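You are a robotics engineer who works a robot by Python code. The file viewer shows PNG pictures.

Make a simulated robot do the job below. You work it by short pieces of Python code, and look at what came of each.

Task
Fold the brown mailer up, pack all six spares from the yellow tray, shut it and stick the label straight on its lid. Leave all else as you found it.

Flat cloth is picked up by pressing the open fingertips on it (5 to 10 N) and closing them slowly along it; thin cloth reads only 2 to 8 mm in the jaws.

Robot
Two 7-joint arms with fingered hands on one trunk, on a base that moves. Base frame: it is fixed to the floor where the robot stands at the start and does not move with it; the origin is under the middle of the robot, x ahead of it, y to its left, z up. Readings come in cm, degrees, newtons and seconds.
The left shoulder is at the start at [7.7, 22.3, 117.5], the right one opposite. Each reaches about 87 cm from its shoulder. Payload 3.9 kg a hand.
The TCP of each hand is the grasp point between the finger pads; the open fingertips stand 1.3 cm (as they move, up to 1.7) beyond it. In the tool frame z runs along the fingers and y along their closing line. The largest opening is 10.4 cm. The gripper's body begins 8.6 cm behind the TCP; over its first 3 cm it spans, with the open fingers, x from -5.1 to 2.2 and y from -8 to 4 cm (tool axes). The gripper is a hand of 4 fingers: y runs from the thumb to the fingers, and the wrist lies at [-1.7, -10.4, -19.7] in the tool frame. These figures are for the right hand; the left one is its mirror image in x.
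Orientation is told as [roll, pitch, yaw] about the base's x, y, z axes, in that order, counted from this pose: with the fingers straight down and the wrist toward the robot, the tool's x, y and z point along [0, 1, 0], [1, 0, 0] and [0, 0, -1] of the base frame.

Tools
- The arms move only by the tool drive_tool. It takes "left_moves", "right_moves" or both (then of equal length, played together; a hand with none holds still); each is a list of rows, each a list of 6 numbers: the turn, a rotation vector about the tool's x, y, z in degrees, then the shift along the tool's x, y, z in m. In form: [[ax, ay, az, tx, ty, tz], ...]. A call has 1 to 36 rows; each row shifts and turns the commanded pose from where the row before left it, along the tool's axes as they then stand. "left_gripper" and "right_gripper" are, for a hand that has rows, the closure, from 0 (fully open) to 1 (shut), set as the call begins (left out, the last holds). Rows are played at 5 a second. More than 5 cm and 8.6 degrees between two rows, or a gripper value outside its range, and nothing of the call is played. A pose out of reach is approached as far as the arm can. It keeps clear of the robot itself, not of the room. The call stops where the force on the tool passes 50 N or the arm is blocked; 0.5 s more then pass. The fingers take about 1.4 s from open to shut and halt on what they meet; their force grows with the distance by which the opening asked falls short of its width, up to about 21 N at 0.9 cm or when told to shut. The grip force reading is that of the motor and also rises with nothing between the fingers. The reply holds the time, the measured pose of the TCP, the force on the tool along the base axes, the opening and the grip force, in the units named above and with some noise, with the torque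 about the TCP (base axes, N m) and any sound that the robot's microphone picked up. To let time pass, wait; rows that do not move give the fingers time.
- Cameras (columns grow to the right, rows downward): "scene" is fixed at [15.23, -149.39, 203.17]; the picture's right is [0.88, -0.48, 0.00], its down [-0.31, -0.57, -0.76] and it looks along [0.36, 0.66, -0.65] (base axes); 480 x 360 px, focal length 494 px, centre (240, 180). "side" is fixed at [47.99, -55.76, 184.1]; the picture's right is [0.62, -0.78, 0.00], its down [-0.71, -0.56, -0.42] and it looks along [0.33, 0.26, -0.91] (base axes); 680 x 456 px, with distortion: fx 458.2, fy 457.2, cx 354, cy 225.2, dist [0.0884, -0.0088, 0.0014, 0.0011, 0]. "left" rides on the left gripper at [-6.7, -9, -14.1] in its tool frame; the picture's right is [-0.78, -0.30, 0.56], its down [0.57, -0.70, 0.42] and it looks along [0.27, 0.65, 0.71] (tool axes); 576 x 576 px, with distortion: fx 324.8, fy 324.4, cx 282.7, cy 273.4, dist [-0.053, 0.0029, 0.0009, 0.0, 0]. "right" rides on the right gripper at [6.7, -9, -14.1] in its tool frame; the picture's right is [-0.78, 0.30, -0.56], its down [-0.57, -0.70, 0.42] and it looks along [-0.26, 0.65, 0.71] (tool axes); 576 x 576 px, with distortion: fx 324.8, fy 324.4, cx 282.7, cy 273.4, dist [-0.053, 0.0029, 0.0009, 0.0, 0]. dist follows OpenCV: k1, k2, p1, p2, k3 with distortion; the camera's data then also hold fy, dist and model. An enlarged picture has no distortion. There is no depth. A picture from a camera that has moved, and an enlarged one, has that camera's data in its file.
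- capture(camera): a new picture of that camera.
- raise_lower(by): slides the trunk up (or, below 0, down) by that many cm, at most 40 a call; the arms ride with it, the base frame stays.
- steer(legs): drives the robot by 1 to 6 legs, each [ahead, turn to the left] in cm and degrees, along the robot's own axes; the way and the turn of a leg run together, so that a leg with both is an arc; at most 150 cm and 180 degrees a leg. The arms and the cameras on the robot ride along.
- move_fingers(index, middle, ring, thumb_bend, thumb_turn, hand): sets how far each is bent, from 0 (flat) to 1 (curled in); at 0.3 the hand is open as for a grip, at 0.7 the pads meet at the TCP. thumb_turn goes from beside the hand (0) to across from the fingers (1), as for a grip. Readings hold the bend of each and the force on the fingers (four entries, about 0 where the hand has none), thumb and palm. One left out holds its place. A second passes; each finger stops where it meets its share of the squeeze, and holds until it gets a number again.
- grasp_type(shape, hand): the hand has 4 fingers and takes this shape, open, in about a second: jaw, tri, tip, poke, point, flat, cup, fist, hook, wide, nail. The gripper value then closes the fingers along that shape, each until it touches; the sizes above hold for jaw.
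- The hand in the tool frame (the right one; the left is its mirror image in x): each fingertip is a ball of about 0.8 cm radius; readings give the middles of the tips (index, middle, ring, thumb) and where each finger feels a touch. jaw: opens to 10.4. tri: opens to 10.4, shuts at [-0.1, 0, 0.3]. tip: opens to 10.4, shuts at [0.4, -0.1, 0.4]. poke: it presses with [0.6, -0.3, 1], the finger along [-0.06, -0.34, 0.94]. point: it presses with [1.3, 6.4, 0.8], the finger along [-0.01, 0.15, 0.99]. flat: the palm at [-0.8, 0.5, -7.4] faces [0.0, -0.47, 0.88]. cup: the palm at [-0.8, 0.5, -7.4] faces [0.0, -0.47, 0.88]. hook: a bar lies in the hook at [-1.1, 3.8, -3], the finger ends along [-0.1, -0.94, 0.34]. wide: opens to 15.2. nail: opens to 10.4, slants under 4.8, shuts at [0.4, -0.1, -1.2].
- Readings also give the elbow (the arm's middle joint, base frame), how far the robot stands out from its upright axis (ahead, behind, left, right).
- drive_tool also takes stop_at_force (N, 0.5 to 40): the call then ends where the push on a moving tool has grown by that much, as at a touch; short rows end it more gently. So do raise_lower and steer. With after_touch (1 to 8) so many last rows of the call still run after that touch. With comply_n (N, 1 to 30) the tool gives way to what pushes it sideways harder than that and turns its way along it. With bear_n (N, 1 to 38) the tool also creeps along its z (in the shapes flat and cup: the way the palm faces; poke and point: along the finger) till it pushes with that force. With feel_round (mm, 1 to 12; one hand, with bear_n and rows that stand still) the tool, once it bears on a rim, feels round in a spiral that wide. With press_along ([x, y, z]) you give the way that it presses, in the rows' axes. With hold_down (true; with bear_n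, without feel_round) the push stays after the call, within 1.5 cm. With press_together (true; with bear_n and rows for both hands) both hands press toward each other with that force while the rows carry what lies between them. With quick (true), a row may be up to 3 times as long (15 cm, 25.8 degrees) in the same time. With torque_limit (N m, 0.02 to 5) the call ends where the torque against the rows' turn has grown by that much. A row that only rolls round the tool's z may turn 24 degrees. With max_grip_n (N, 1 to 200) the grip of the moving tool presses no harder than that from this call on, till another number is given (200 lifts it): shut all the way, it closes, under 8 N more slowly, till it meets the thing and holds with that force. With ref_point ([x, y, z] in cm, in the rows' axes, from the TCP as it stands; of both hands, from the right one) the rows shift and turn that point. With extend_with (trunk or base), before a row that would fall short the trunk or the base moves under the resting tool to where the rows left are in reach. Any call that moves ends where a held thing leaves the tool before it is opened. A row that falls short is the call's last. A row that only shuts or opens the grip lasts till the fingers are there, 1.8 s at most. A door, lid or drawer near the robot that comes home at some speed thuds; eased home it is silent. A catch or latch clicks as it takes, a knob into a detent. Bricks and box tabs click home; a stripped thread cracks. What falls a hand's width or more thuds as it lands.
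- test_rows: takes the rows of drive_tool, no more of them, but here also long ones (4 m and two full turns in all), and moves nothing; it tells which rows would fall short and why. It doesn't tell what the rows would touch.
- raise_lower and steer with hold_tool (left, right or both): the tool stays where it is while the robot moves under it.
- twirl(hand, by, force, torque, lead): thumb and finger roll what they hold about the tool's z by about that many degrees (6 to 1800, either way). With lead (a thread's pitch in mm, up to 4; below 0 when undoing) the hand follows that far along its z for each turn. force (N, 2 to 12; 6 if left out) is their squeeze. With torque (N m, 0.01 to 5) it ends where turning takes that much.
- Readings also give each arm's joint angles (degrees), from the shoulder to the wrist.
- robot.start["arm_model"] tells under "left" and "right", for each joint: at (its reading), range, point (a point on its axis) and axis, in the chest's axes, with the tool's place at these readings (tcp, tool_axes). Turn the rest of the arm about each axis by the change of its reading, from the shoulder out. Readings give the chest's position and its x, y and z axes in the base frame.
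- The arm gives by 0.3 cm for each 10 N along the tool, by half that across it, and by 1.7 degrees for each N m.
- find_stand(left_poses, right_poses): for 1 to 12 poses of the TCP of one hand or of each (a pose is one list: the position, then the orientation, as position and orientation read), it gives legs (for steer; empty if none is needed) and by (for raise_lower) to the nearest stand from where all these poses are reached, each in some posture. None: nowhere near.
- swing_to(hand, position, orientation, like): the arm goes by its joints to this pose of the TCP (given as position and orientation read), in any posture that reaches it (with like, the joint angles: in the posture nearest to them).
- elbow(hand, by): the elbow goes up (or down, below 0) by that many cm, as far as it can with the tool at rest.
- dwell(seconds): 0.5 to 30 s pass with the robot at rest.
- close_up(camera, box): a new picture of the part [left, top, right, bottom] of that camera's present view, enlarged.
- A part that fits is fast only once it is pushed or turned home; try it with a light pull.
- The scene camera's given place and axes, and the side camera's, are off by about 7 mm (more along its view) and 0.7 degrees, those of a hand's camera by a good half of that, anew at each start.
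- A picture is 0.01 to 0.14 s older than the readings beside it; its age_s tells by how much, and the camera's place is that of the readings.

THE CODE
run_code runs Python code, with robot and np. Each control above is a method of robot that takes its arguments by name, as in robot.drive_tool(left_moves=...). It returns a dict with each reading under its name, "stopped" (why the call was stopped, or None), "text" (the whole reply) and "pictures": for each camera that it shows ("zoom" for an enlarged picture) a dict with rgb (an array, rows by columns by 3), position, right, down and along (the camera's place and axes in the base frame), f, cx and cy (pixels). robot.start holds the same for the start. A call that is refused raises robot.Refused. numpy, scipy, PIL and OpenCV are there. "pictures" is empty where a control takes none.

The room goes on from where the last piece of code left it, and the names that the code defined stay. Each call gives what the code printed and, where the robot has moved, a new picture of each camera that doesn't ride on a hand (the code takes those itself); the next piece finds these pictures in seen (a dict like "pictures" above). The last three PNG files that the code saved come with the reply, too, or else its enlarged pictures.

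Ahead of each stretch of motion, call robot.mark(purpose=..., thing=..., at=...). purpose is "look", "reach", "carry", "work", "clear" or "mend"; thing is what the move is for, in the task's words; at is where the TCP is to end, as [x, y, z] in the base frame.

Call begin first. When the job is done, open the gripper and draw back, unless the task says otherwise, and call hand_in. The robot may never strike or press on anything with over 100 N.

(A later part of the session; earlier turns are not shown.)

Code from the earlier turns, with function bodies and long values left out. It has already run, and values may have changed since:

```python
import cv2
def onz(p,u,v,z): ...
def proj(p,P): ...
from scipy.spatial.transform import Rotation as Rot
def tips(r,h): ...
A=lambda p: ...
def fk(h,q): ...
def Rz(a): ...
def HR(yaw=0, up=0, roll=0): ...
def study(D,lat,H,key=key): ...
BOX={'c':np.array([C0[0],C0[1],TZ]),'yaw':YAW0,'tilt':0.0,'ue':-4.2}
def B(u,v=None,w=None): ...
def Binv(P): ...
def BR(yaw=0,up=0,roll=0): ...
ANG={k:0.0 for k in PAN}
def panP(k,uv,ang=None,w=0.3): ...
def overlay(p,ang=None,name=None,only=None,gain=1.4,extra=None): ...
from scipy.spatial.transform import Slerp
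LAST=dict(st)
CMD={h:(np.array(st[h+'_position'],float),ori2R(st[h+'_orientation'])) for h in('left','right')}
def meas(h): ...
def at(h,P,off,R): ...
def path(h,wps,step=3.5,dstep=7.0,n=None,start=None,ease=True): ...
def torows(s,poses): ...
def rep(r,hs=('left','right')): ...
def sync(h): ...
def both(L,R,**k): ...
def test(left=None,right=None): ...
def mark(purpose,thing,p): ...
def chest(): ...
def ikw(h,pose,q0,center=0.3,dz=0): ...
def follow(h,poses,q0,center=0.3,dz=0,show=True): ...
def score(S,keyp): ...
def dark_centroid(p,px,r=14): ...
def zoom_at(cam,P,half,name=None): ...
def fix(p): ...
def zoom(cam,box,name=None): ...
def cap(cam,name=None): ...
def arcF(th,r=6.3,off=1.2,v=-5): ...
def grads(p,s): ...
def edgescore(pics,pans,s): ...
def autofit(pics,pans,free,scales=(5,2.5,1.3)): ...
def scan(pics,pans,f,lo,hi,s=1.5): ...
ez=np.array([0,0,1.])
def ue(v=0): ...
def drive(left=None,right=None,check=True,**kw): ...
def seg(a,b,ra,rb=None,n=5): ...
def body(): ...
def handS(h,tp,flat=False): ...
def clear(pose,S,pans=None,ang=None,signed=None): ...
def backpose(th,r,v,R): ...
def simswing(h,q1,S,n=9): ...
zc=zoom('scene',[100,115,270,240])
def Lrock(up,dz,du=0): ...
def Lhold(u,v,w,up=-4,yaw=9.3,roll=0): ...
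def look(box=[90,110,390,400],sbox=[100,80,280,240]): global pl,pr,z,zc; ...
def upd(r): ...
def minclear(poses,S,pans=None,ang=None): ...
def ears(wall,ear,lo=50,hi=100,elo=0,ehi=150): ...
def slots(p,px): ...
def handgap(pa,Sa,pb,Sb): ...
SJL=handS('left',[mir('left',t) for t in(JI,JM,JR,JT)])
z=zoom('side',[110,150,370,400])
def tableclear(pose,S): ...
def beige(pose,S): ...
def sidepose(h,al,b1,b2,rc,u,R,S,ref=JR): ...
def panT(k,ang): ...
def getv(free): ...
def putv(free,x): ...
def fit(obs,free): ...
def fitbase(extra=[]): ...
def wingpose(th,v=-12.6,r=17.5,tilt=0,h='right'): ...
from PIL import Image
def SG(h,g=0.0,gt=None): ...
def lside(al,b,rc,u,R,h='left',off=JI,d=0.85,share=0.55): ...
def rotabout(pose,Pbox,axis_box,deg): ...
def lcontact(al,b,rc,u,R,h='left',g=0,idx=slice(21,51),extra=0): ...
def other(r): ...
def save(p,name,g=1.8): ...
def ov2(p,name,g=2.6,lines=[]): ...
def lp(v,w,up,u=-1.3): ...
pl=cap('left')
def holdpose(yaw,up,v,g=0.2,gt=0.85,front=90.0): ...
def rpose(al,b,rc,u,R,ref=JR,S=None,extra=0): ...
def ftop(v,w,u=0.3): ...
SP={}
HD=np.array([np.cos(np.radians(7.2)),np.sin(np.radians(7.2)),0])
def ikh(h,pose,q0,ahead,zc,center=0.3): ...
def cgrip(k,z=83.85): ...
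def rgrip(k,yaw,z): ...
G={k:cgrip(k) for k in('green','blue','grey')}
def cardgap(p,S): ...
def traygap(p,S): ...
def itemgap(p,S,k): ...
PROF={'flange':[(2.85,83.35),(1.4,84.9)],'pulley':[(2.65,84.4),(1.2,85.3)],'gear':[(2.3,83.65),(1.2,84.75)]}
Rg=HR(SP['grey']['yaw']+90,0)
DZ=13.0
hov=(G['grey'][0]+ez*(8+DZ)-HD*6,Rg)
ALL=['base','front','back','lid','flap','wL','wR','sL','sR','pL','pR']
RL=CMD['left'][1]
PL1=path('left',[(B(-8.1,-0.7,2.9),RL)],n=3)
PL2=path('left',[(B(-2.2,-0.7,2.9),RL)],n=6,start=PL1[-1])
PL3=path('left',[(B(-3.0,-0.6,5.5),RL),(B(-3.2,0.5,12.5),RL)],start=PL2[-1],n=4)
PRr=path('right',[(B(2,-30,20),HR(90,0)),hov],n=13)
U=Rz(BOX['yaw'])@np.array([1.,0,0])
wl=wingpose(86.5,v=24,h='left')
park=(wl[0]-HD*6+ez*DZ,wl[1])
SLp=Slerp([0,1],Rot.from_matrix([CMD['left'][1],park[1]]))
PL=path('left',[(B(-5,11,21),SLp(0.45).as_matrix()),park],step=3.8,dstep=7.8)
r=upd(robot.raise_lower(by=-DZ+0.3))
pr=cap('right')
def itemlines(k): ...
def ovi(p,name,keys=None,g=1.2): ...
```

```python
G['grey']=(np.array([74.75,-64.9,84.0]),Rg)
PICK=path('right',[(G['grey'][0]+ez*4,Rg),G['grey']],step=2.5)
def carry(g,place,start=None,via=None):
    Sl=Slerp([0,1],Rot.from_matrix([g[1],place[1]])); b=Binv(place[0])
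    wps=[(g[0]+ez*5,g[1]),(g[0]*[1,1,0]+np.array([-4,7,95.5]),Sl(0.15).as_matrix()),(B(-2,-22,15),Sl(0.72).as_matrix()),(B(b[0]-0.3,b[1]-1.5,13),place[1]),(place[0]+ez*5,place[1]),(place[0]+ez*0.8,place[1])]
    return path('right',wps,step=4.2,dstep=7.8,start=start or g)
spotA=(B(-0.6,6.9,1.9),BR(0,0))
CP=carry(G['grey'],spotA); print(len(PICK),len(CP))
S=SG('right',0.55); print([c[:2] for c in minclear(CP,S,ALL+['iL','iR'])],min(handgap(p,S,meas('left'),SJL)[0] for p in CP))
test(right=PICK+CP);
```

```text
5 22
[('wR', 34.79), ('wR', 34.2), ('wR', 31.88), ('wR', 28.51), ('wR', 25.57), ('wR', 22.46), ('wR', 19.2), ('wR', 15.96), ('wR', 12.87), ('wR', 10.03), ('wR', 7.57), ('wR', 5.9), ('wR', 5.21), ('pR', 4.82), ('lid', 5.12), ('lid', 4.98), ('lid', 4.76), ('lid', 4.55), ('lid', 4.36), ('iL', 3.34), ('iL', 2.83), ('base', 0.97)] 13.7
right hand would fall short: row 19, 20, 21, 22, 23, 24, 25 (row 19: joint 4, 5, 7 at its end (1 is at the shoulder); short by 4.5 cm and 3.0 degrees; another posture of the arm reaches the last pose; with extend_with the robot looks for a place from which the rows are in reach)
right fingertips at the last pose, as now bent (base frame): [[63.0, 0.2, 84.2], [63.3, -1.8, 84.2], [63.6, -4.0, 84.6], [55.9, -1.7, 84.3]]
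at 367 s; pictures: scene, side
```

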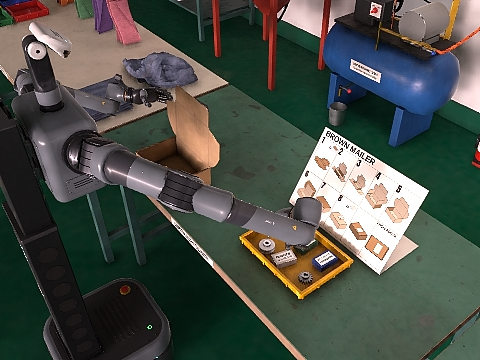

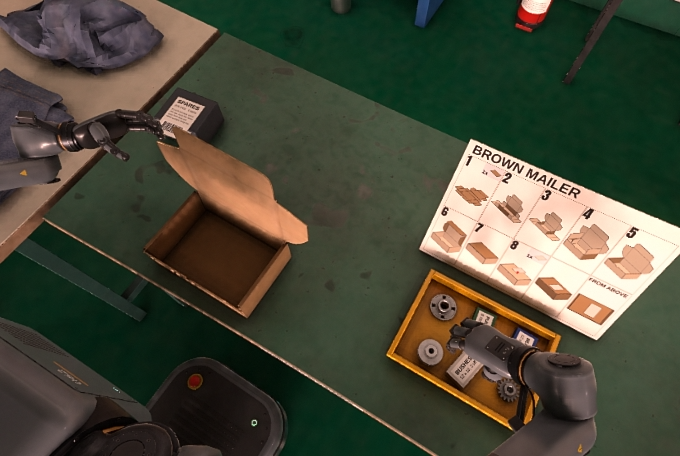

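```python
def swingsim(h,q0,q1,S,n=13,pans=None):
    c,Rc=chest(); out=[]
    for s in np.linspace(0,1,n):
        p,R,P,_=fk(h,q0+(q1-q0)*s); pose=(c+Rc@p,Rc@R); Q=pose[0]+S[:,:3]@pose[1].T; cl=clear(pose,S,pans); k=min(cl,key=lambda k:cl[k][0])
        print('tcp',pose[0].round(0),'tilt %.0f'%np.degrees(np.arccos(-pose[1][2,2])),'low %.1f'%(Q[:,2]-S[:,3]).min(),k,cl[k][0],'card',cardgap(pose,S),'elbow',(c+Rc@P[3]).round(0))
q0=ikw('right',(G['grey'][0]+ez*12,Rg),np.array(LAST['right_joint angles']),center=0.0)[0]; print(q0)
hA=(B(-1.0,5.0,14),BR(0,0))
for seed in([50,30,-90,115,10,-90,100],[70,50,-110,125,30,-70,110]):
  for cen in(0.0,0.3):
    q1,e,m=ikw('right',hA,np.array(seed,float),center=cen); print(q1.round(0),e,m)
q1=ikw('right',hA,np.array([70,50,-110,125,30,-70,110.]),center=0.0)[0]
swingsim('right',q0,q1,S,pans=ALL)
```

```text
[  65.4    91.33 -102.64   56.79  -20.09   78.37   61.62]
[  58.   21.  -76.  123.   24. -108.   98.] 1.2148693783019976e-06 7.371763589492602
[ 84.  29. -91. 126.  44. -93. 118.] 0.0009487630786050508 17.685422979698075
[ 85.  29. -92. 126.  44. -92. 119.] 2.2578788995161442e-07 17.62915419372071
[ 86.  30. -92. 126.  45. -91. 119.] 0.0009428754806878111 17.510492585234843
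code160:6: RuntimeWarning: invalid value encountered in arccos
  print('tcp',pose[0].round(0),'tilt %.0f'%np.degrees(np.arccos(-pose[1][2,2])),'low %.1f'%(Q[:,2]-S[:,3]).min(),k,cl[k][0],'card',cardgap(pose,S),'elbow',(c+Rc@P[3]).round(0))
tcp [ 75. -65.  96.] tilt nan low 94.6 wR 34.14 card 19.8 elbow [ 44. -65. 126.]
tcp [ 81. -57.  95.] tilt 7 low 93.2 wR 27.63 card 12.9 elbow [ 46. -64. 125.]
tcp [ 86. -48.  94.] tilt 12 low 92.6 wR 22.05 card 7.7 elbow [ 48. -62. 124.]
tcp [ 89. -40.  95.] tilt 17 low 92.7 wR 18.05 card 4.1 elbow [ 50. -61. 124.]
tcp [ 91. -32.  96.] tilt 20 low 93.1 wR 11.98 card 2.1 elbow [ 52. -59. 123.]
tcp [ 91. -24.  96.] tilt 22 low 93.7 wR 4.5 card 1.5 elbow [ 54. -57. 123.]
tcp [ 89. -17.  97.] tilt 23 low 94.1 wR 1.38 card 2.1 elbow [ 56. -55. 122.]
tcp [ 86. -12.  97.] tilt 22 low 94.3 flap -1.68 card 3.9 elbow [ 57. -52. 122.]
tcp [82. -7. 96.] tilt 20 low 94.3 flap -4.5 card 6.9 elbow [ 58. -50. 122.]
tcp [77. -4. 96.] tilt 17 low 94.1 flap -4.04 card 11.0 elbow [ 59. -47. 122.]
tcp [71. -2. 96.] tilt 12 low 94.0 lid -1.99 card 15.9 elbow [ 60. -44. 122.]
tcp [65. -2. 96.] tilt 7 low 94.0 lid -1.06 card 21.3 elbow [ 60. -42. 122.]
tcp [59. -3. 96.] tilt nan low 94.6 lid 4.57 card 26.8 elbow [ 60. -39. 122.]
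at 367 s; pictures: none, as the robot has not moved
```

```python
def tst(**kw):
    a={h+'_moves':torows(CMD[h],p) for h,p in kw.items()}; t=robot.test_rows(**a)['text']; return t.split('\n')[0][:200]
g=G['grey']
def carry2(g,place,mid,yaw1,up1,yaw2,up2):
    b=Binv(place[0])
    wps=[(g[0]+ez*5,g[1]),(np.array(mid,float),HR(yaw1,up1)),(B(-2,-21,15),HR(yaw2,up2)),(B(b[0]-0.3,b[1]-1.5,13),place[1]),(place[0]+ez*5,place[1]),(place[0]+ez*0.8,place[1])]
    return path('right',wps,step=4.6,dstep=8.2,start=g)
for mid,y1,u1,y2,u2 in[((68,-54,95),40,0,10,0),((68,-54,95),40,15,10,15),((68,-54,95),40,25,10,25),((66,-52,95),20,20,7,10),((68,-54,95),60,25,45,25),((68,-54,95),60,15,45,15),((68,-54,95),70,0,60,0),((68,-54,95),60,35,40,35)]:
    CP=carry2(g,spotA,mid,y1,u1,y2,u2); print(mid,y1,u1,y2,u2,len(CP),tst(right=PICK+CP))
```

```text
(68, -54, 95) 40 0 10 0 24 right hand would fall short: row 19, 20, 21, 22, 23, 24, 25, 26, 27 (row 19: joint 4, 7 at its end (1 is at the shoulder); short by 3.2 cm and 4.0 degrees; another posture of the arm reaches the last 
(68, -54, 95) 40 15 10 15 24 right hand would fall short: row 18, 19, 20, 21, 22, 23, 24, 25, 26 (row 18: joint 4, 7 at its end (1 is at the shoulder); short by 1.6 cm and 2.0 degrees; another posture of the arm reaches the last 
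(68, -54, 95) 40 25 10 25 25 right hand would fall short: row 19, 20, 21, 22, 23, 24, 25, 26, 27, 29, 30 (row 19: joint 1, 4 at its end (1 is at the shoulder); short by 1.8 cm and 2.0 degrees; another posture of the arm reaches t
(66, -52, 95) 20 20 7 10 27 right hand would fall short: row 20, 21, 22, 23, 24, 25, 26, 27, 28 (row 20: joint 4, 7 at its end (1 is at the shoulder); short by 1.2 cm and 1.0 degrees; another posture of the arm reaches the last 
(68, -54, 95) 60 25 45 25 23 right hand would fall short: row 20, 21, 22, 23, 24, 25, 26 (row 20: joint 4, 7 at its end (1 is at the shoulder); short by 0.8 cm and 1.0 degrees; another posture of the arm reaches the last pose; wi
(68, -54, 95) 60 15 45 15 22 right hand would fall short: row 20, 21, 22, 23, 24, 25 (row 20: joint 4, 5, 7 at its end (1 is at the shoulder); short by 2.6 cm and 3.0 degrees; another posture of the arm reaches the last pose; wit
(68, -54, 95) 70 0 60 0 22 right hand would fall short: row 20, 21, 22, 23, 24, 25 (row 20: joint 5, 7 at its end (1 is at the shoulder); short by 1.9 cm and 3.0 degrees; another posture of the arm reaches the last pose; with e
(68, -54, 95) 60 35 40 35 24 right hand would fall short: row 21, 22, 23, 24, 25, 26 (row 21: the arm would meet the robot's body; short by 2.7 cm and 4.0 degrees; another posture of the arm reaches the last pose; with extend_wit
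at 367 s; pictures: scene, side
```

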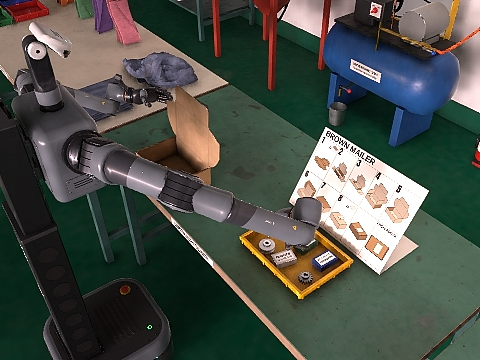

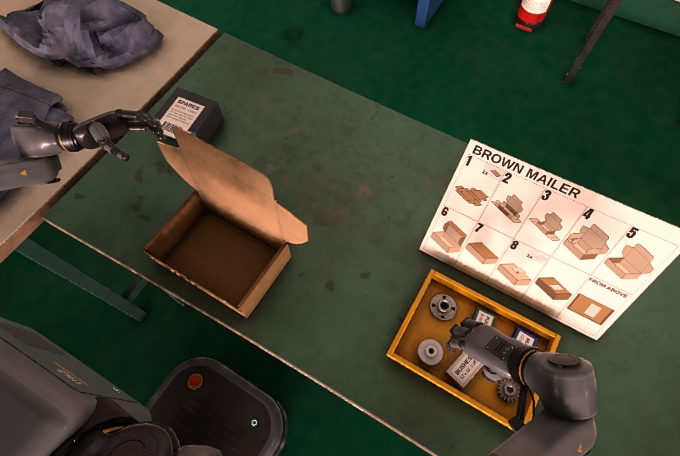

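```python
def swingstat(h,q0,q1,S,n=13):
    c,Rc=chest(); P_=[]
    for s in np.linspace(0,1,n):
        p,R,P,_=fk(h,q0+(q1-q0)*s); P_.append((c+Rc@p,Rc@R))
    a,b=P_[0][0],P_[-1][0]; d=(b-a)/np.linalg.norm(b-a)
    dev=max(np.linalg.norm((p[0]-a)-d*((p[0]-a)@d)) for p in P_)
    return dict(dev=round(dev,1),tilt=round(max(np.degrees(np.arccos(min(1,-p[1][2,2]))) for p in P_)),low=round(min(((p[0]+S[:,:3]@p[1].T)[:,2]-S[:,3]).min() for p in P_),1),card=min(cardgap(p,S) for p in P_),box=min(c_[1] for c_ in minclear(P_,S,['wR','lid','flap','sR'])))
res=[]
st=(np.array([71,-59,96.]),HR(70,0)); q0=ikw('right',st,np.array(LAST['right_joint angles']),center=0.0)[0]; print(q0)
for tp,yaw in[((68,-36,96),10),((68,-36,96),30),((67,-33,96),45),((70,-42,96),30),((70,-42,96),45)]:
    for seed in([10,50,-40,125,10,-70,80],[50,70,-90,125,30,-60,90],[70,80,-110,115,50,-50,80],[80,90,-120,100,70,-40,60]):
        q1,e,m=ikw('right',(np.array(tp,float),HR(yaw,0)),np.array(seed,float),center=0.0)
        if e<0.1: print(tp,yaw,q1.round(0),round(m),swingstat('right',q0,q1,S))
```

```text
[  65.78  106.22 -101.51   85.81  -22.82   57.83   76.98]
(68, -36, 96) 10 [  1.  76. -21. 144.  35. -69.  60.] 0 {'dev': np.float64(13.3), 'tilt': 24, 'low': np.float64(94.0), 'card': 11.9, 'box': 7.01}
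(68, -36, 96) 10 [  2.  80. -23. 144.  35. -67.  62.] 0 {'dev': np.float64(13.1), 'tilt': 24, 'low': np.float64(94.1), 'card': 12.2, 'box': 7.24}
(68, -36, 96) 30 [ -1.  89. -18. 142.  51. -49.  41.] 2 {'dev': np.float64(13.5), 'tilt': 26, 'low': np.float64(94.6), 'card': 13.5, 'box': 6.93}
(68, -36, 96) 30 [ 60. 106. -86. 144.  44. -33.  56.] 0 {'dev': np.float64(10.8), 'tilt': 21, 'low': np.float64(94.6), 'card': 16.1, 'box': 6.93}
(68, -36, 96) 30 [  79.  106. -107.  144.   41.  -32.   58.] 0 {'dev': np.float64(10.3), 'tilt': 20, 'low': np.float64(94.6), 'card': 16.2, 'box': 6.93}
(68, -36, 96) 30 [  87.  106. -116.  143.   40.  -32.   58.] 1 {'dev': np.float64(10.1), 'tilt': 20, 'low': np.float64(94.6), 'card': 16.2, 'box': 6.93}
(67, -33, 96) 45 [ 10.  91. -26. 142.  62. -44.  25.] 2 {'dev': np.float64(14.9), 'tilt': 29, 'low': np.float64(94.6), 'card': 13.7, 'box': 4.15}
(67, -33, 96) 45 [ 65. 103. -88. 144.  57. -30.  36.] 0 {'dev': np.float64(12.8), 'tilt': 25, 'low': np.float64(94.6), 'card': 15.8, 'box': 4.28}
(67, -33, 96) 45 [  83.  103. -108.  143.   54.  -28.   38.] 1 {'dev': np.float64(12.3), 'tilt': 24, 'low': np.float64(94.6), 'card': 16.0, 'box': 4.28}
(67, -33, 96) 45 [  90.  102. -116.  143.   53.  -27.   39.] 1 {'dev': np.float64(12.0), 'tilt': 24, 'low': np.float64(94.6), 'card': 16.1, 'box': 4.28}
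(70, -42, 96) 30 [-18. 101.  -2. 135.  64. -35.  33.] 9 {'dev': np.float64(13.3), 'tilt': 28, 'low': np.float64(94.6), 'card': 14.7, 'box': 12.7}
(70, -42, 96) 30 [ 60. 111. -86. 139.  58. -26.  40.] 5 {'dev': np.float64(11.7), 'tilt': 24, 'low': np.float64(94.6), 'card': 16.3, 'box': 12.7}
(70, -42, 96) 30 [  80.  111. -107.  138.   56.  -27.   40.] 6 {'dev': np.float64(11.5), 'tilt': 24, 'low': np.float64(94.6), 'card': 16.3, 'box': 12.7}
(70, -42, 96) 30 [  89.  111. -116.  138.   56.  -27.   40.] 6 {'dev': np.float64(11.4), 'tilt': 24, 'low': np.float64(94.6), 'card': 16.3, 'box': 12.7}
(70, -42, 96) 45 [ -1. 107. -16. 132.  91. -29.   2.] 12 {'dev': np.float64(16.6), 'tilt': 33, 'low': np.float64(94.6), 'card': 15.0, 'box': 12.09}
(70, -42, 96) 45 [ 67. 110. -88. 135.  88. -26.   3.] 9 {'dev': np.float64(16.0), 'tilt': 32, 'low': np.float64(94.6), 'card': 15.3, 'box': 12.09}
(70, -42, 96) 45 [  86.  110. -108.  135.   86.  -26.    3.] 9 {'dev': np.float64(15.8), 'tilt': 32, 'low': np.float64(94.6), 'card': 15.3, 'box': 12.09}
(70, -42, 96) 45 [  93.  110. -115.  135.   86.  -26.    2.] 9 {'dev': np.float64(15.7), 'tilt': 32, 'low': np.float64(94.6), 'card': 15.3, 'box': 12.09}
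at 367 s; pictures: none, as the robot has not moved
```

```python
for yaw in(0,-20,-45,-90):
    out=[]
    for v in(7,0,-7,-20):
        for w in((1.9,13) if v>-10 else (14,)):
            q,e,m=ikw('right',(B(-0.5 if v>-10 else 1,v,w),BR(yaw,0)),np.array([50,30,-80,115,10,-85,100-0.5*yaw]),center=0.3); out.append((v,w,q.round(0).astype(int).tolist(),round(e,1),round(m)))
    print('yaw',yaw); [print('   ',o) for o in out]
```

```text
yaw 0
    (7, 1.9, [55, 18, -90, 108, 16, -93, 105], np.float64(0.0), 22)
    (7, 13, [83, 25, -91, 121, 43, -92, 118], np.float64(0.0), 23)
    (0, 1.9, [47, 31, -86, 118, 10, -92, 100], np.float64(0.0), 23)
    (0, 13, [72, 38, -88, 132, 34, -95, 111], np.float64(0.0), 12)
    (-7, 1.9, [37, 43, -81, 127, 4, -87, 93], np.float64(0.0), 17)
    (-7, 13, [54, 49, -77, 140, 24, -97, 98], np.float64(0.0), 4)
    (-20, 14, [2, 26, -30, 143, 1, -100, 39], np.float64(0.0), 1)
yaw -20
    (7, 1.9, [75, 13, -100, 105, 40, -96, 136], np.float64(0.0), 19)
    (7, 13, [101, 19, -99, 117, 64, -90, 142], np.float64(0.0), 25)
    (0, 1.9, [71, 26, -101, 117, 33, -97, 135], np.float64(0.0), 18)
    (0, 13, [97, 32, -101, 129, 58, -91, 142], np.float64(0.0), 15)
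    (-7, 1.9, [56, 39, -94, 125, 20, -98, 124], np.float64(0.0), 17)
    (-7, 13, [86, 47, -99, 139, 47, -95, 135], np.float64(0.0), 5)
    (-20, 14, [21, 52, -47, 144, 14, -107, 86], np.float64(0.0), 0)
yaw -45
    (7, 1.9, [87, 4, -103, 96, 65, -97, 160], np.float64(0.0), 12)
    (7, 13, [111, 11, -100, 106, 87, -91, 160], np.float64(0.0), 12)
    (0, 1.9, [82, 18, -104, 110, 58, -99, 161], np.float64(0.0), 11)
    (0, 13, [106, 24, -101, 120, 80, -93, 162], np.float64(0.0), 10)
    (-7, 1.9, [77, 31, -105, 121, 49, -100, 159], np.float64(0.0), 13)
    (-7, 13, [101, 37, -103, 132, 72, -95, 161], np.float64(0.0), 11)
    (-20, 14, [67, 66, -84, 144, 46, -107, 138], np.float64(0.0), 0)
yaw -90
    (7, 1.9, [72, -10, -85, 62, 71, -115, 172], np.float64(2.9), 0)
    (7, 13, [137, -11, -118, 79, 146, -80, 169], np.float64(0.0), 3)
    (0, 1.9, [66, 10, -83, 86, 68, -115, 172], np.float64(4.1), 0)
    (0, 13, [143, -4, -123, 95, 148, -70, 167], np.float64(0.0), 5)
    (-7, 1.9, [60, 26, -81, 104, 62, -115, 172], np.float64(4.0), 0)
    (-7, 13, [83, 32, -83, 109, 89, -115, 172], np.float64(5.4), 0)
    (-20, 14, [74, 57, -79, 129, 80, -115, 172], np.float64(2.2), 0)
at 367 s; pictures: none, as the robot has not moved
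```

```python
mid=(np.array([67.5,-37,96.]),HR(15,-14))
for seed in([10,50,-40,125,10,-70,80],[50,70,-80,125,30,-60,90],[70,80,-100,125,40,-60,80]):
    q1,e,m=ikw('right',mid,np.array(seed,float),center=0.0); print(q1.round(0),round(e,1),round(m),swingstat('right',q0,q1,S))
def intobox(place,start,drop=0.8):
    b=Binv(place[0]); Sl=Slerp([0,1],Rot.from_matrix([BR(0,-14),place[1]]))
    wps=[(B(-0.5,-17,14),BR(0,-14))] if b[1]>-4 else []
    wps+=[(B(b[0]-0.3,b[1]-1.0,13.2),Sl(0.4).as_matrix()),(place[0]+ez*5,place[1]),(place[0]+ez*drop,place[1])]
    return wps
q1=ikw('right',mid,np.array([50,70,-80,125,30,-60,90.]),center=0.0)[0]
for v in(6.9,-6.9):
    CP=path('right',intobox((B(-0.6,v,1.9),BR(0,0)),mid),step=4.2,start=mid)
    o=follow('right',CP,q1,show=False); print([(round(x[1],1),round(x[2])) for x in o]); print([c[:2] for c in minclear(CP,S,ALL+['iL','iR'])])
```

```text
[ 12.  76. -21. 138.  57. -78.  48.] 0.0 6 {'dev': np.float64(18.3), 'tilt': 27, 'low': np.float64(93.8), 'card': 10.2, 'box': 8.18}
[ 59.  99. -75. 141.  63. -55.  60.] 0.0 3 {'dev': np.float64(16.5), 'tilt': 24, 'low': np.float64(93.8), 'card': 13.3, 'box': 8.18}
[ 78.  99. -96. 141.  62. -52.  61.] 0.0 3 {'dev': np.float64(16.0), 'tilt': 23, 'low': np.float64(93.8), 'card': 13.6, 'box': 8.18}
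[(np.float64(0.0), 1), (np.float64(0.0), 1), (np.float64(0.0), 0), (np.float64(0.0), 0), (np.float64(0.0), 2), (np.float64(0.0), 5), (np.float64(0.0), 10), (np.float64(0.0), 16), (np.float64(0.0), 20), (np.float64(0.0), 23), (np.float64(0.0), 26), (np.float64(0.0), 28), (np.float64(0.0), 30)]
[('wR', 6.55), ('wR', 4.25), ('wR', 3.35), ('wR', 3.21), ('pR', 3.29), ('lid', 3.74), ('lid', 3.86), ('lid', 3.89), ('lid', 3.87), ('lid', 3.84), ('iL', 3.25), ('iL', 2.83), ('base', 0.97)]
[(np.float64(0.0), 1), (np.float64(0.0), 1), (np.float64(0.0), 1), (np.float64(0.0), 1), (np.float64(0.0), 2), (np.float64(0.0), 3), (np.float64(0.0), 4), (np.float64(0.0), 5), (np.float64(0.0), 9), (np.float64(0.0), 14), (np.float64(0.0), 17)]
[('wR', 5.77), ('wR', 2.93), ('wR', 2.2), ('wR', 2.88), ('pR', 3.11), ('pR', 3.26), ('pR', 3.21), ('pR', 2.16), ('iR', 0.76), ('iR', 0.57), ('iR', 0.51)]
at 367 s; pictures: none, as the robot has not moved
```

```python
res=[]
for yaw in(-30,-15,0,20,45):
  for up in(0,-12,-22):
    for roll in(0,-12,-22):
        ms=[];qs=[]
        for P in(B(3,-27,13),B(1,-17,13),B(0,-7,12.5)):
            p=(P,BR(yaw,up,roll)); q,e,m=ikw('right',p,np.array([70,55,-90,130,45,-80,100-0.8*yaw]),center=0.3); ms.append(m if e<0.1 else -e); qs.append(q.round(0).astype(int).tolist())
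        c=min(x[1] for x in minclear([(P,BR(yaw,up,roll)) for P in(B(2,-22,13),B(1,-17,13),B(0,-7,12.5))],S,['wR','lid','flap']))
        res.append((round(min(ms),1),yaw,up,roll,c,qs[1]))
res.sort(reverse=True)
for x in res[:14]: print(x)
```

```text
(np.float64(17.1), -30, -22, -22, 0.55, [97, 54, -101, 125, 88, -90, 114])
(np.float64(13.6), -15, -22, -22, 0.52, [94, 56, -99, 128, 79, -91, 103])
(np.float64(12.0), -30, -22, -12, 1.07, [82, 63, -88, 131, 76, -91, 115])
(np.float64(11.4), -30, -12, -22, 1.45, [102, 51, -107, 129, 81, -90, 121])
(np.float64(10.2), 0, -22, -22, 0.52, [88, 58, -96, 132, 70, -91, 91])
(np.float64(10.2), -15, -22, -12, 1.1, [77, 63, -84, 133, 70, -91, 101])
(np.float64(8.9), 45, -22, 0, 0.78, [72, 74, -80, 135, 74, -64, 34])
(np.float64(8.5), 0, -22, -12, 0.77, [72, 64, -81, 135, 64, -89, 86])
(np.float64(7.4), -15, -12, -22, 1.1, [97, 55, -105, 134, 69, -91, 110])
(np.float64(7.2), 20, -22, 0, 0.71, [68, 74, -78, 137, 67, -70, 62])
(np.float64(6.7), 20, -22, -12, 0.94, [71, 67, -81, 137, 60, -83, 67])
(np.float64(6.6), -30, -12, -12, 2.05, [89, 61, -98, 136, 68, -91, 123])
(np.float64(6.2), 0, -22, 0, 1.18, [68, 73, -78, 138, 65, -76, 83])
(np.float64(6.1), -30, 0, -22, 2.01, [109, 45, -116, 133, 74, -90, 131])
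at 367 s; pictures: none, as the robot has not moved
```

```python
for zc_ in(133.6,137):
  print(zc_)
  for yaw,up,roll in((0,0,0),(0,-10,0),(-15,-10,0),(20,-10,0),(45,-10,0),(-10,-12,-8)):
    ms=[]
    for P in(B(5,-32,13),B(2,-24,13),B(0.5,-17,13),B(0,-7,12.5)):
        q,e,m=ikh('right',(P,BR(yaw,up,roll)),np.array([50,55,-80,125,25,-70,90-0.8*yaw]),0,zc_); ms.append(round(m) if e<0.1 else -round(e,1))
    print(yaw,up,roll,ms,q.round(0))
  for k in('green','flange','pulley','gear','blue'): print(k,[np.round(x).tolist() for x in ikh('right',G[k],np.array([30,30,0,60,0,-70,70.]),0,zc_)])
```

```text
133.6
0 0 0 [17, 11, 11, 19] [ 42.  44. -86. 125.   6. -84.  98.]
0 -10 0 [18, 12, 12, 20] [ 46.  44. -82. 124.  22. -83.  94.]
-15 -10 0 [17, 12, 13, 21] [ 50.  42. -86. 123.  26. -90. 111.]
20 -10 0 [20, 13, 12, 19] [ 47.  49. -83. 125.  25. -71.  76.]
45 -10 0 [22, 15, 14, 19] [ 47.  52. -81. 125.  34. -58.  47.]
-10 -12 -8 [18, 14, 16, 24] [ 61.  39. -92. 120.  36. -91. 109.]
green [[31.0, 24.0, -6.0, 40.0, -12.0, -69.0, 92.0], 0.0, 38.0]
flange [[9.0, 27.0, -9.0, 77.0, -0.0, -57.0, 52.0], 0.0, 50.0]
pulley [[-10.0, 28.0, -4.0, 94.0, -1.0, -56.0, 51.0], 0.0, 50.0]
gear [[2.0, 40.0, 3.0, 68.0, 23.0, -43.0, 31.0], 0.0, 63.0]
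blue [[53.0, 36.0, -114.0, 15.0, 92.0, -49.0, 103.0], 2.0, 13.0]
137
0 0 0 [23, 17, 17, 24] [ 43.  43. -91. 120.   4. -80. 102.]
0 -10 0 [23, 17, 17, 25] [ 46.  43. -87. 119.  20. -79.  97.]
-15 -10 0 [22, 17, 18, 26] [ 47.  40. -88. 118.  22. -87. 111.]
20 -10 0 [24, 18, 17, 24] [ 45.  47. -86. 120.  21. -67.  76.]
45 -10 0 [27, 20, 18, 24] [ 45.  50. -84. 120.  30. -55.  48.]
-10 -12 -8 [23, 19, 20, 24] [ 52.  36. -89. 115.  29. -91. 105.]
green [[36.0, 23.0, -11.0, 26.0, -10.0, -60.0, 97.0], 0.0, 24.0]
flange [[10.0, 26.0, -11.0, 69.0, -2.0, -51.0, 54.0], 0.0, 49.0]
pulley [[-9.0, 27.0, -6.0, 88.0, -3.0, -50.0, 53.0], 0.0, 50.0]
gear [[5.0, 39.0, -1.0, 60.0, 22.0, -37.0, 31.0], 0.0, 58.0]
blue [[48.0, 31.0, -114.0, 8.0, 93.0, -46.0, 102.0], 4.0, 6.0]
at 367 s; pictures: none, as the robot has not moved
```

```python
mark('reach','grey carton of bushes in the yellow tray',G['grey'])
r=drive(right=PICK); print(r.get('right_touch'),tips(r,'right'),other(r))
if max(r['right_finger forces'])<3:
    r=drive(right=[CMD['right']],rg=1.0,max_grip_n=12); print(r.get('right_touch'),r['right_fingertips'],r['right_gripper_force'],other(r))
pr=cap('right'); ovi(pr,'a.png')
```

```text
t 368.3 stopped None []
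  right pos [ 74.72 -64.85  83.96] box [  6.44 -58.12   1.96] ori [0.0, 0.1, 82.9] err [-0.03  0.05 -0.04] 0.1 F [0.4, 0.0, 0.1] open 5.41 ff [0.0, 0.1, 0.0, 0.1, 0.0, 0.0] q [52.0, 79.0, -103.0, 47.0, -12.0, 72.0, 52.0]
None [[ 74.17 -61.12  83.58]
 [ 76.26 -61.32  83.5 ]
 [ 78.44 -61.74  83.89]
 [ 74.28 -68.54  83.68]] []
t 369.6 stopped None []
  right pos [ 74.72 -64.86  83.95] box [  6.44 -58.13   1.95] ori [0.0, 0.2, 82.9] err [-0.03  0.04 -0.05] 0.2 F [-0.1, -0.2, -0.3] open 3.94 ff [4.2, 2.4, 2.0, 0.0, 8.8, 0.0] q [52.0, 79.0, -103.0, 47.0, -12.0, 72.0, 52.0]
[[0.92, 1.92, 0.41], [-1.08, 1.8, 0.38], [-3.06, 1.75, 0.07], [0.02, -2.64, 0.26]] [[0.94, 2.44, 0.36], [-1.12, 2.41, 0.39], [-3.12, 2.31, 0.03], [0.05, -3.35, 0.28]] 11.5 []
at 370 s; pictures: scene, side, a.png
```

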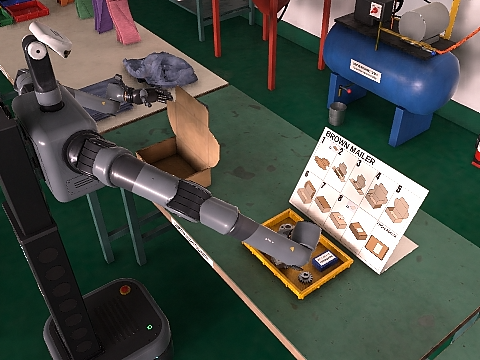

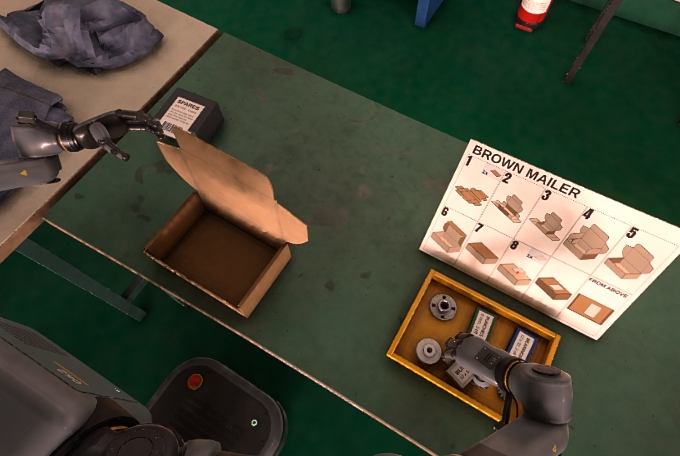

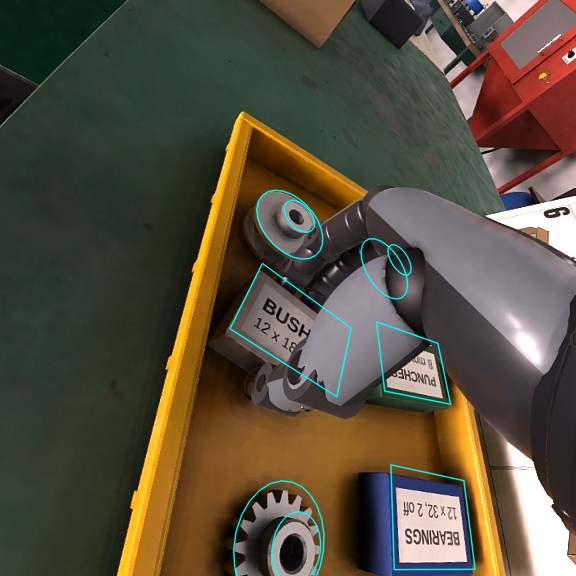

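```python
spotA=(B(-0.3,6.9,1.9),BR(0,0))
mark('carry','grey carton of bushes',spotA)
r=upd(robot.raise_lower(by=12.3)); sync('left'); sync('right'); rep(r,('right',)); print(r['chest position'],other(r))
def tobox(place,start=None,y1=None,drop=0.8,up=-6):
    st=start or CMD['right']; b=Binv(place[0]); Sl=Slerp([0,1],Rot.from_matrix([st[1],place[1]]))
    tilt=lambda R,a:R@Rot.from_euler('x',a,degrees=True).as_matrix()
    wps=[(B(3,-30,13.8),Sl(0.7 if y1 is None else y1).as_matrix()),(B(0,-17,13.5),Sl(0.92).as_matrix())] if b[1]>-4 else [(B(2,-25,13.8),Sl(0.8).as_matrix())]
    wps+=[(B(b[0]-0.2,b[1]-1.2,12.6),place[1]),(place[0]+ez*4.5,place[1]),(place[0]+ez*drop,place[1])]
    return path('right',wps,step=4.4,dstep=8,start=st)
for y1 in(0.7,0.4,0.9):
    CP=tobox(spotA,y1=y1); print(y1,len(CP),tst(right=CP),min(c[1] for c in minclear(CP[:-1],S,ALL+['iL','iR'])))
```

```text
t 371.6 stopped None []
  right pos [ 74.51 -64.79  96.13] box [  6.24 -58.04  14.13] ori [0.0, 0.2, 82.9] err [0. 0. 0.] 0.0 F [0.2, -0.9, -1.4] open 3.79 ff [7.0, 3.2, 2.2, 0.1, 12.4, 0.0] q [53.0, 79.0, -104.0, 47.0, -11.0, 72.0, 52.0]
[19.71, -18.09, 133.81] []
0.7 20 every row is in reach 2.83
0.4 23 every row is in reach 2.82
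0.9 22 every row is in reach 2.83
at 372 s; pictures: scene, side
```

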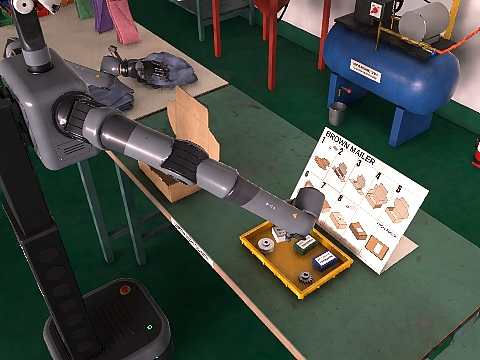

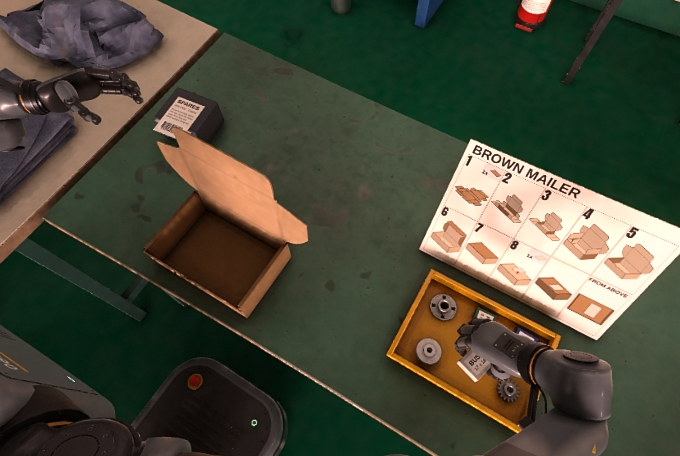

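```python
CP=tobox(spotA)
r=drive(right=CP); print(other(r))
if not r['stopped']:
    r=drive(right=[(spotA[0]+ez*d,spotA[1]) for d in(0.3,-0.1,-0.5)],stop_at_force=3); print(r.get('right_touch'),other(r))
pr=cap('right'); overlay(pr,name='a.png',only=ALL); z=zoom_at('side',B(0,0,4),80); save(z,'b.png',1.6)
```

```text
t 375.9 stopped None []
  right pos [59.89 -0.98 84.9 ] box [-0.26  7.1   2.9 ] ori [0.2, 0.1, 7.4] err [0.02 0.21 0.2 ] 0.3 F [1.0, 0.3, -1.2] open 3.66 ff [6.3, 3.7, 1.9, 0.1, 12.0, 0.0] q [66.0, 12.0, -112.0, 93.0, 22.0, -75.0, 125.0]
[]
t 377.3 stopped stopped in row 3 (right hand): the force on the tool changed by as much as was asked; the commanded pose now lies on the row's line, as far along as the tool got []
  right pos [59.8  -1.28 83.84] box [-0.38  6.82  1.84] ori [0.2, 0.1, 7.4] err [0. 0. 0.] 0.0 F [0.0, 0.5, -0.7] open 3.68 ff [6.5, 3.8, 1.9, 0.0, 12.2, 0.1] q [65.0, 11.0, -112.0, 91.0, 21.0, -74.0, 125.0]
[[0.85, 1.99, 0.34], [-1.12, 1.84, 0.41], [-3.13, 1.83, 0.01], [0.1, -2.58, 0.27]] ["stopped in row 3 (right hand): the force on the tool changed by as much as was asked; the commanded pose now lies on the row's line, as far along as the tool got"]
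at 377 s; pictures: scene, side, a.png, b.png
```

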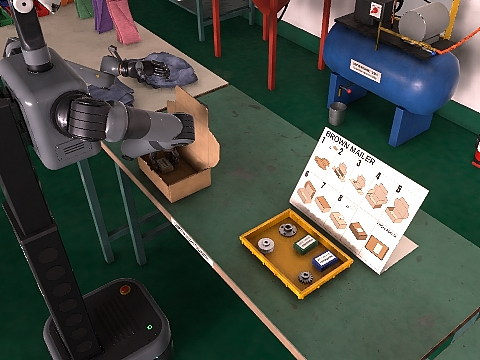

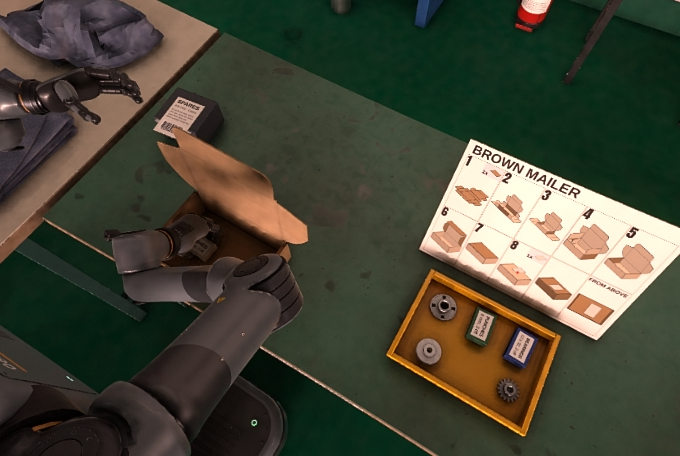

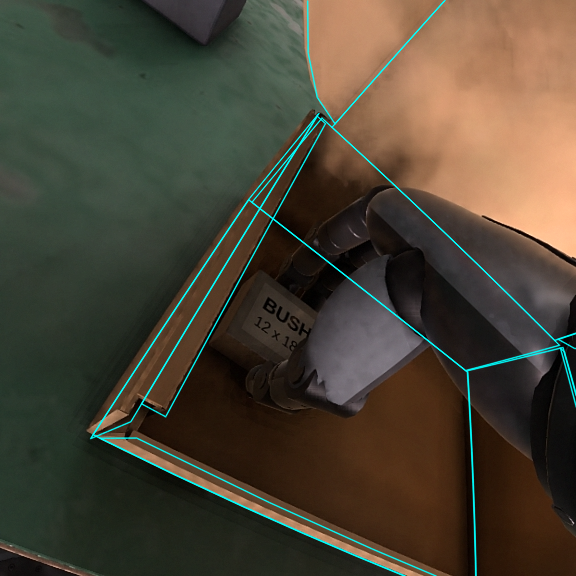

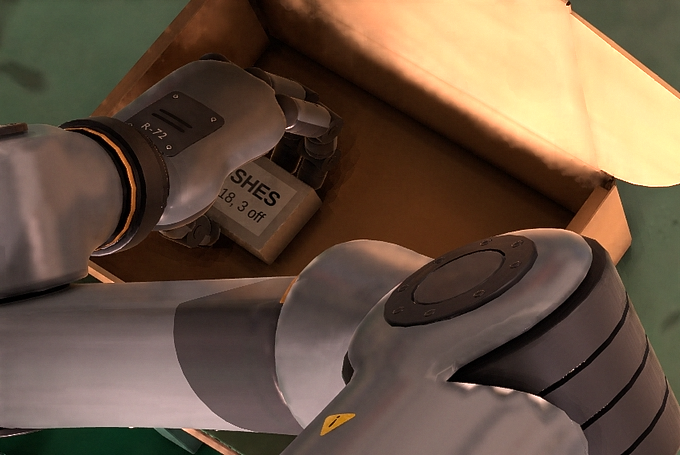

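```python
print('carton right end',Binv(onz(z,319,197,84.7)),Binv(onz(z,266,259,84.7)))
for k in SP: SP[k]['c']=SP[k]['c']+np.array([0,-0.25,0])
def frombox(target,start=None,y1=0.45):
    st=start or CMD['right']; b=Binv(st[0]); Sl=Slerp([0,1],Rot.from_matrix([st[1],target[1]]))
    wps=[(st[0]+ez*3.5,st[1]),(B(b[0],b[1]-1.0,11.6),st[1])]
    wps+=[(B(0,-17,12.8),Sl(0.08).as_matrix()),(B(3.5,-30,13.3),Sl(0.3).as_matrix())] if b[1]>-4 else [(B(2.5,-25,13),Sl(0.2).as_matrix())]
    return wps+[target]
G['blue']=cgrip('blue',84.0); hovb=(G['blue'][0]+ez*12.2,G['blue'][1])
PRr=[CMD['right']]*2+path('right',frombox(hovb),step=4.5,dstep=8)
S46=SG('right',0.46); print(len(PRr),tst(right=PRr),min(c[1] for c in minclear(PRr[3:],S46,ALL+['iL','iR'])),min(cardgap(p,S46) for p in PRr))
mark('reach','blue carton of bearings in the yellow tray',G['blue'])
r=drive(right=PRr,rg=0.46); print(other(r))
pr=cap('right'); ovi(pr,'a.png',['blue','green','gear','pulley','flange']); z=zoom_at('side',B(0,0,4),80); overlay(z,name='b.png',only=ALL)
```

```text
carton right end [1.11 2.43 2.7 ] [-3.22  2.59  2.7 ]
25 every row is in reach 2.74 12.8
t 383.8 stopped None []
  right pos [ 86.6  -71.68  96.13] box [ 17.37 -66.39  14.13] ori [0.1, -0.3, -85.3] err [-0.11  0.13 -0.07] 0.5 F [0.2, 0.2, 0.3] open 5.59 ff [0.0, 0.0, 0.1, 0.0, 0.1, 0.0] q [68.0, 65.0, -107.0, 60.0, 72.0, -62.0, 117.0]
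[]
at 384 s; pictures: scene, side, a.png, b.png
```

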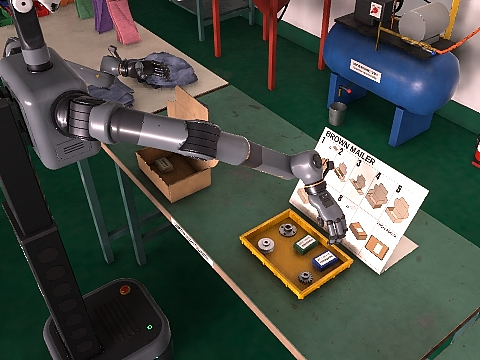

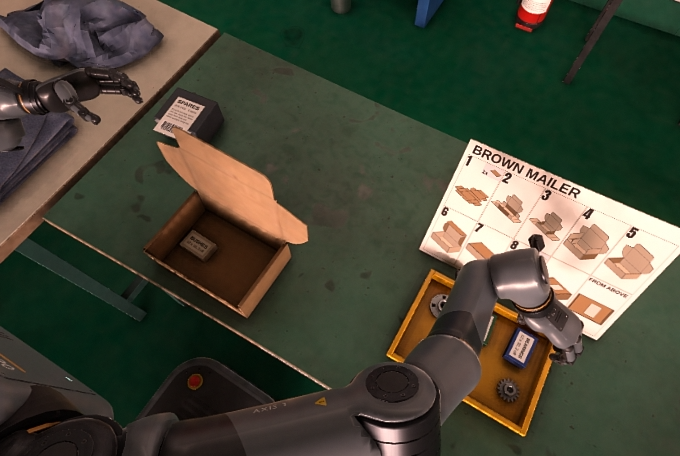

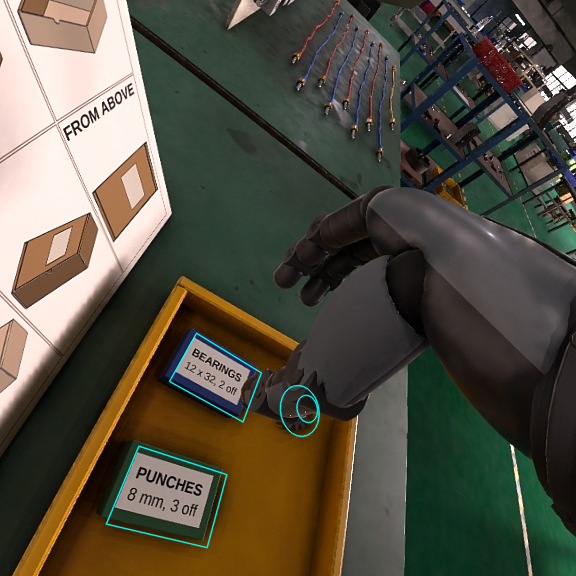

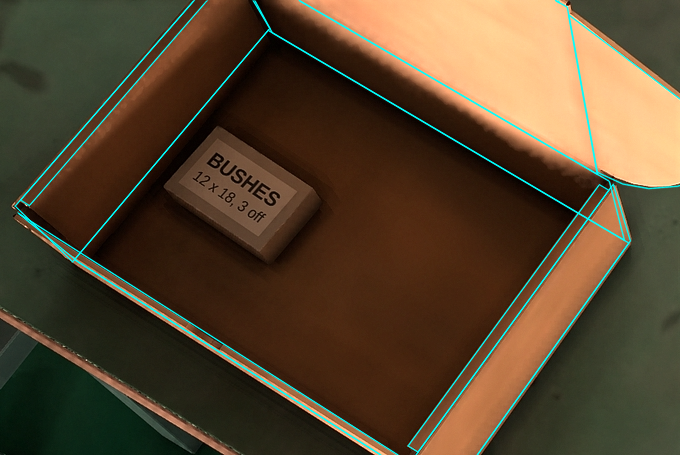

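```python
C=np.array([Binv(onz(z,a,b,84.7)) for a,b in[(219,126),(311,188),(258,250),(165,186)]]); print(C,C.mean(0))
for k in SP: SP[k]['c']=SP[k]['c']+np.array([0.25,0,0])
G['blue']=cgrip('blue',84.0); G['blue']=(G['blue'][0]-G['blue'][1][:,0]*0.3,G['blue'][1]); print(G['blue'][0],traygap(G['blue'],S46),{j:itemgap(G['blue'],S46,j) for j in('blue','green','gear')})
r=upd(robot.raise_lower(by=-7)); sync('left'); sync('right'); rep(r,('right',))
PICK=path('right',[(G['blue'][0]+ez*2.8,G['blue'][1]),G['blue']],step=2.0)
r=drive(right=PICK); print(r.get('right_touch'),other(r))
if max(r['right_finger forces'])<3:
    r=drive(right=[CMD['right']],rg=1.0,max_grip_n=12); print(r.get('right_touch'),r['right_gripper_force'],other(r))
pr=cap('right'); ovi(pr,'a.png',['blue','green'])
```

```text
[[ 1.6   9.81  2.7 ]
 [ 1.31  3.14  2.7 ]
 [-3.04  3.29  2.7 ]
 [-2.75  9.99  2.7 ]] [-0.72  6.56  2.7 ]
[ 86.66 -71.83  84.  ] 0.2 {'blue': 0.5, 'green': 1.9, 'gear': 3.7}
t 385.2 stopped None []
  right pos [ 86.64 -71.78  89.19] box [ 17.4  -66.5    7.19] ori [0.0, -0.3, -85.2] err [0. 0. 0.] 0.0 F [-0.2, -0.6, -0.9] open 5.59 ff [0.0, 0.0, 0.1, 0.0, 0.1, 0.0] q [68.0, 66.0, -107.0, 60.0, 72.0, -62.0, 117.0]
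t 386.4 stopped None []
  right pos [ 86.64 -71.57  84.05] box [ 17.43 -66.29   2.05] ori [0.2, 0.0, -84.7] err [-0.02  0.26  0.05] 0.3 F [0.2, 3.0, 2.5] open 5.55 ff [0.0, 3.7, 0.1, 0.0, 0.1, 0.1] q [62.0, 58.0, -106.0, 49.0, 72.0, -57.0, 116.0]
[None, [-1.09, 5.55, -1.0], None, None] []
at 386 s; pictures: scene, side, a.png
```

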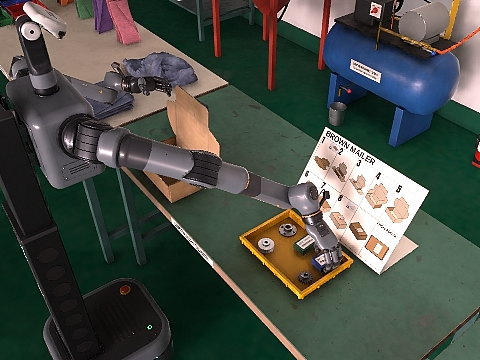

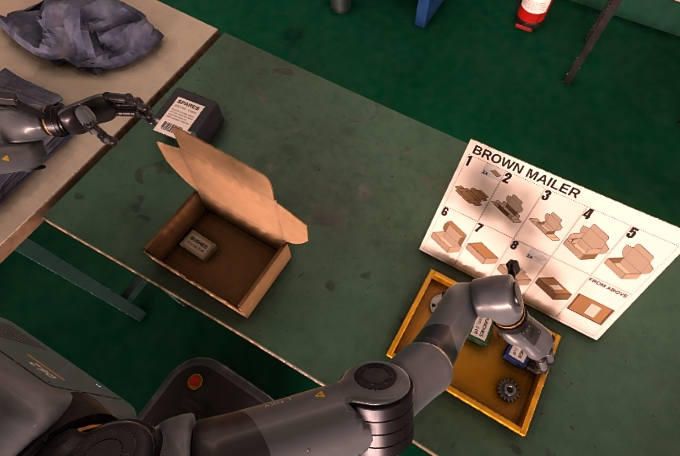

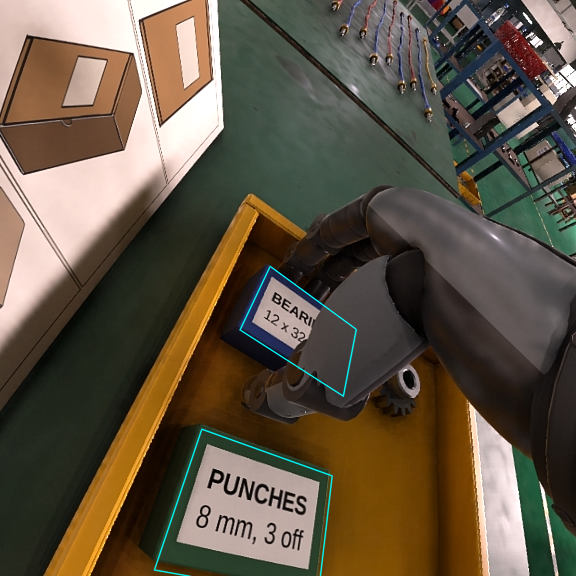

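```python
r=drive(right=[CMD['right']],rg=1.0,max_grip_n=12); print(r.get('right_touch'),r['right_gripper_force'],other(r))
pr=cap('right'); ovi(pr,'a.png',['blue','green'])
T=np.array([t for t in r['right_touch'] if t is not None]); print(T[:,1])
```

```text
t 387.8 stopped None []
  right pos [ 86.55 -71.61  83.9 ] box [ 17.33 -66.32   1.9 ] ori [0.1, 0.1, -84.9] err [-0.11  0.22 -0.1 ] 0.1 F [-0.1, 0.2, -0.8] open 4.02 ff [6.5, 3.3, 1.6, 0.0, 11.4, 0.1] q [62.0, 58.0, -106.0, 49.0, 72.0, -57.0, 115.0]
[[0.91, 2.11, 0.45], [-1.05, 2.05, 0.42], [-3.18, 1.99, -0.1], [-0.01, -2.37, 0.3]] 11.9 []
[ 2.11  2.05  1.99 -2.37]
at 388 s; pictures: scene, side, a.png
```

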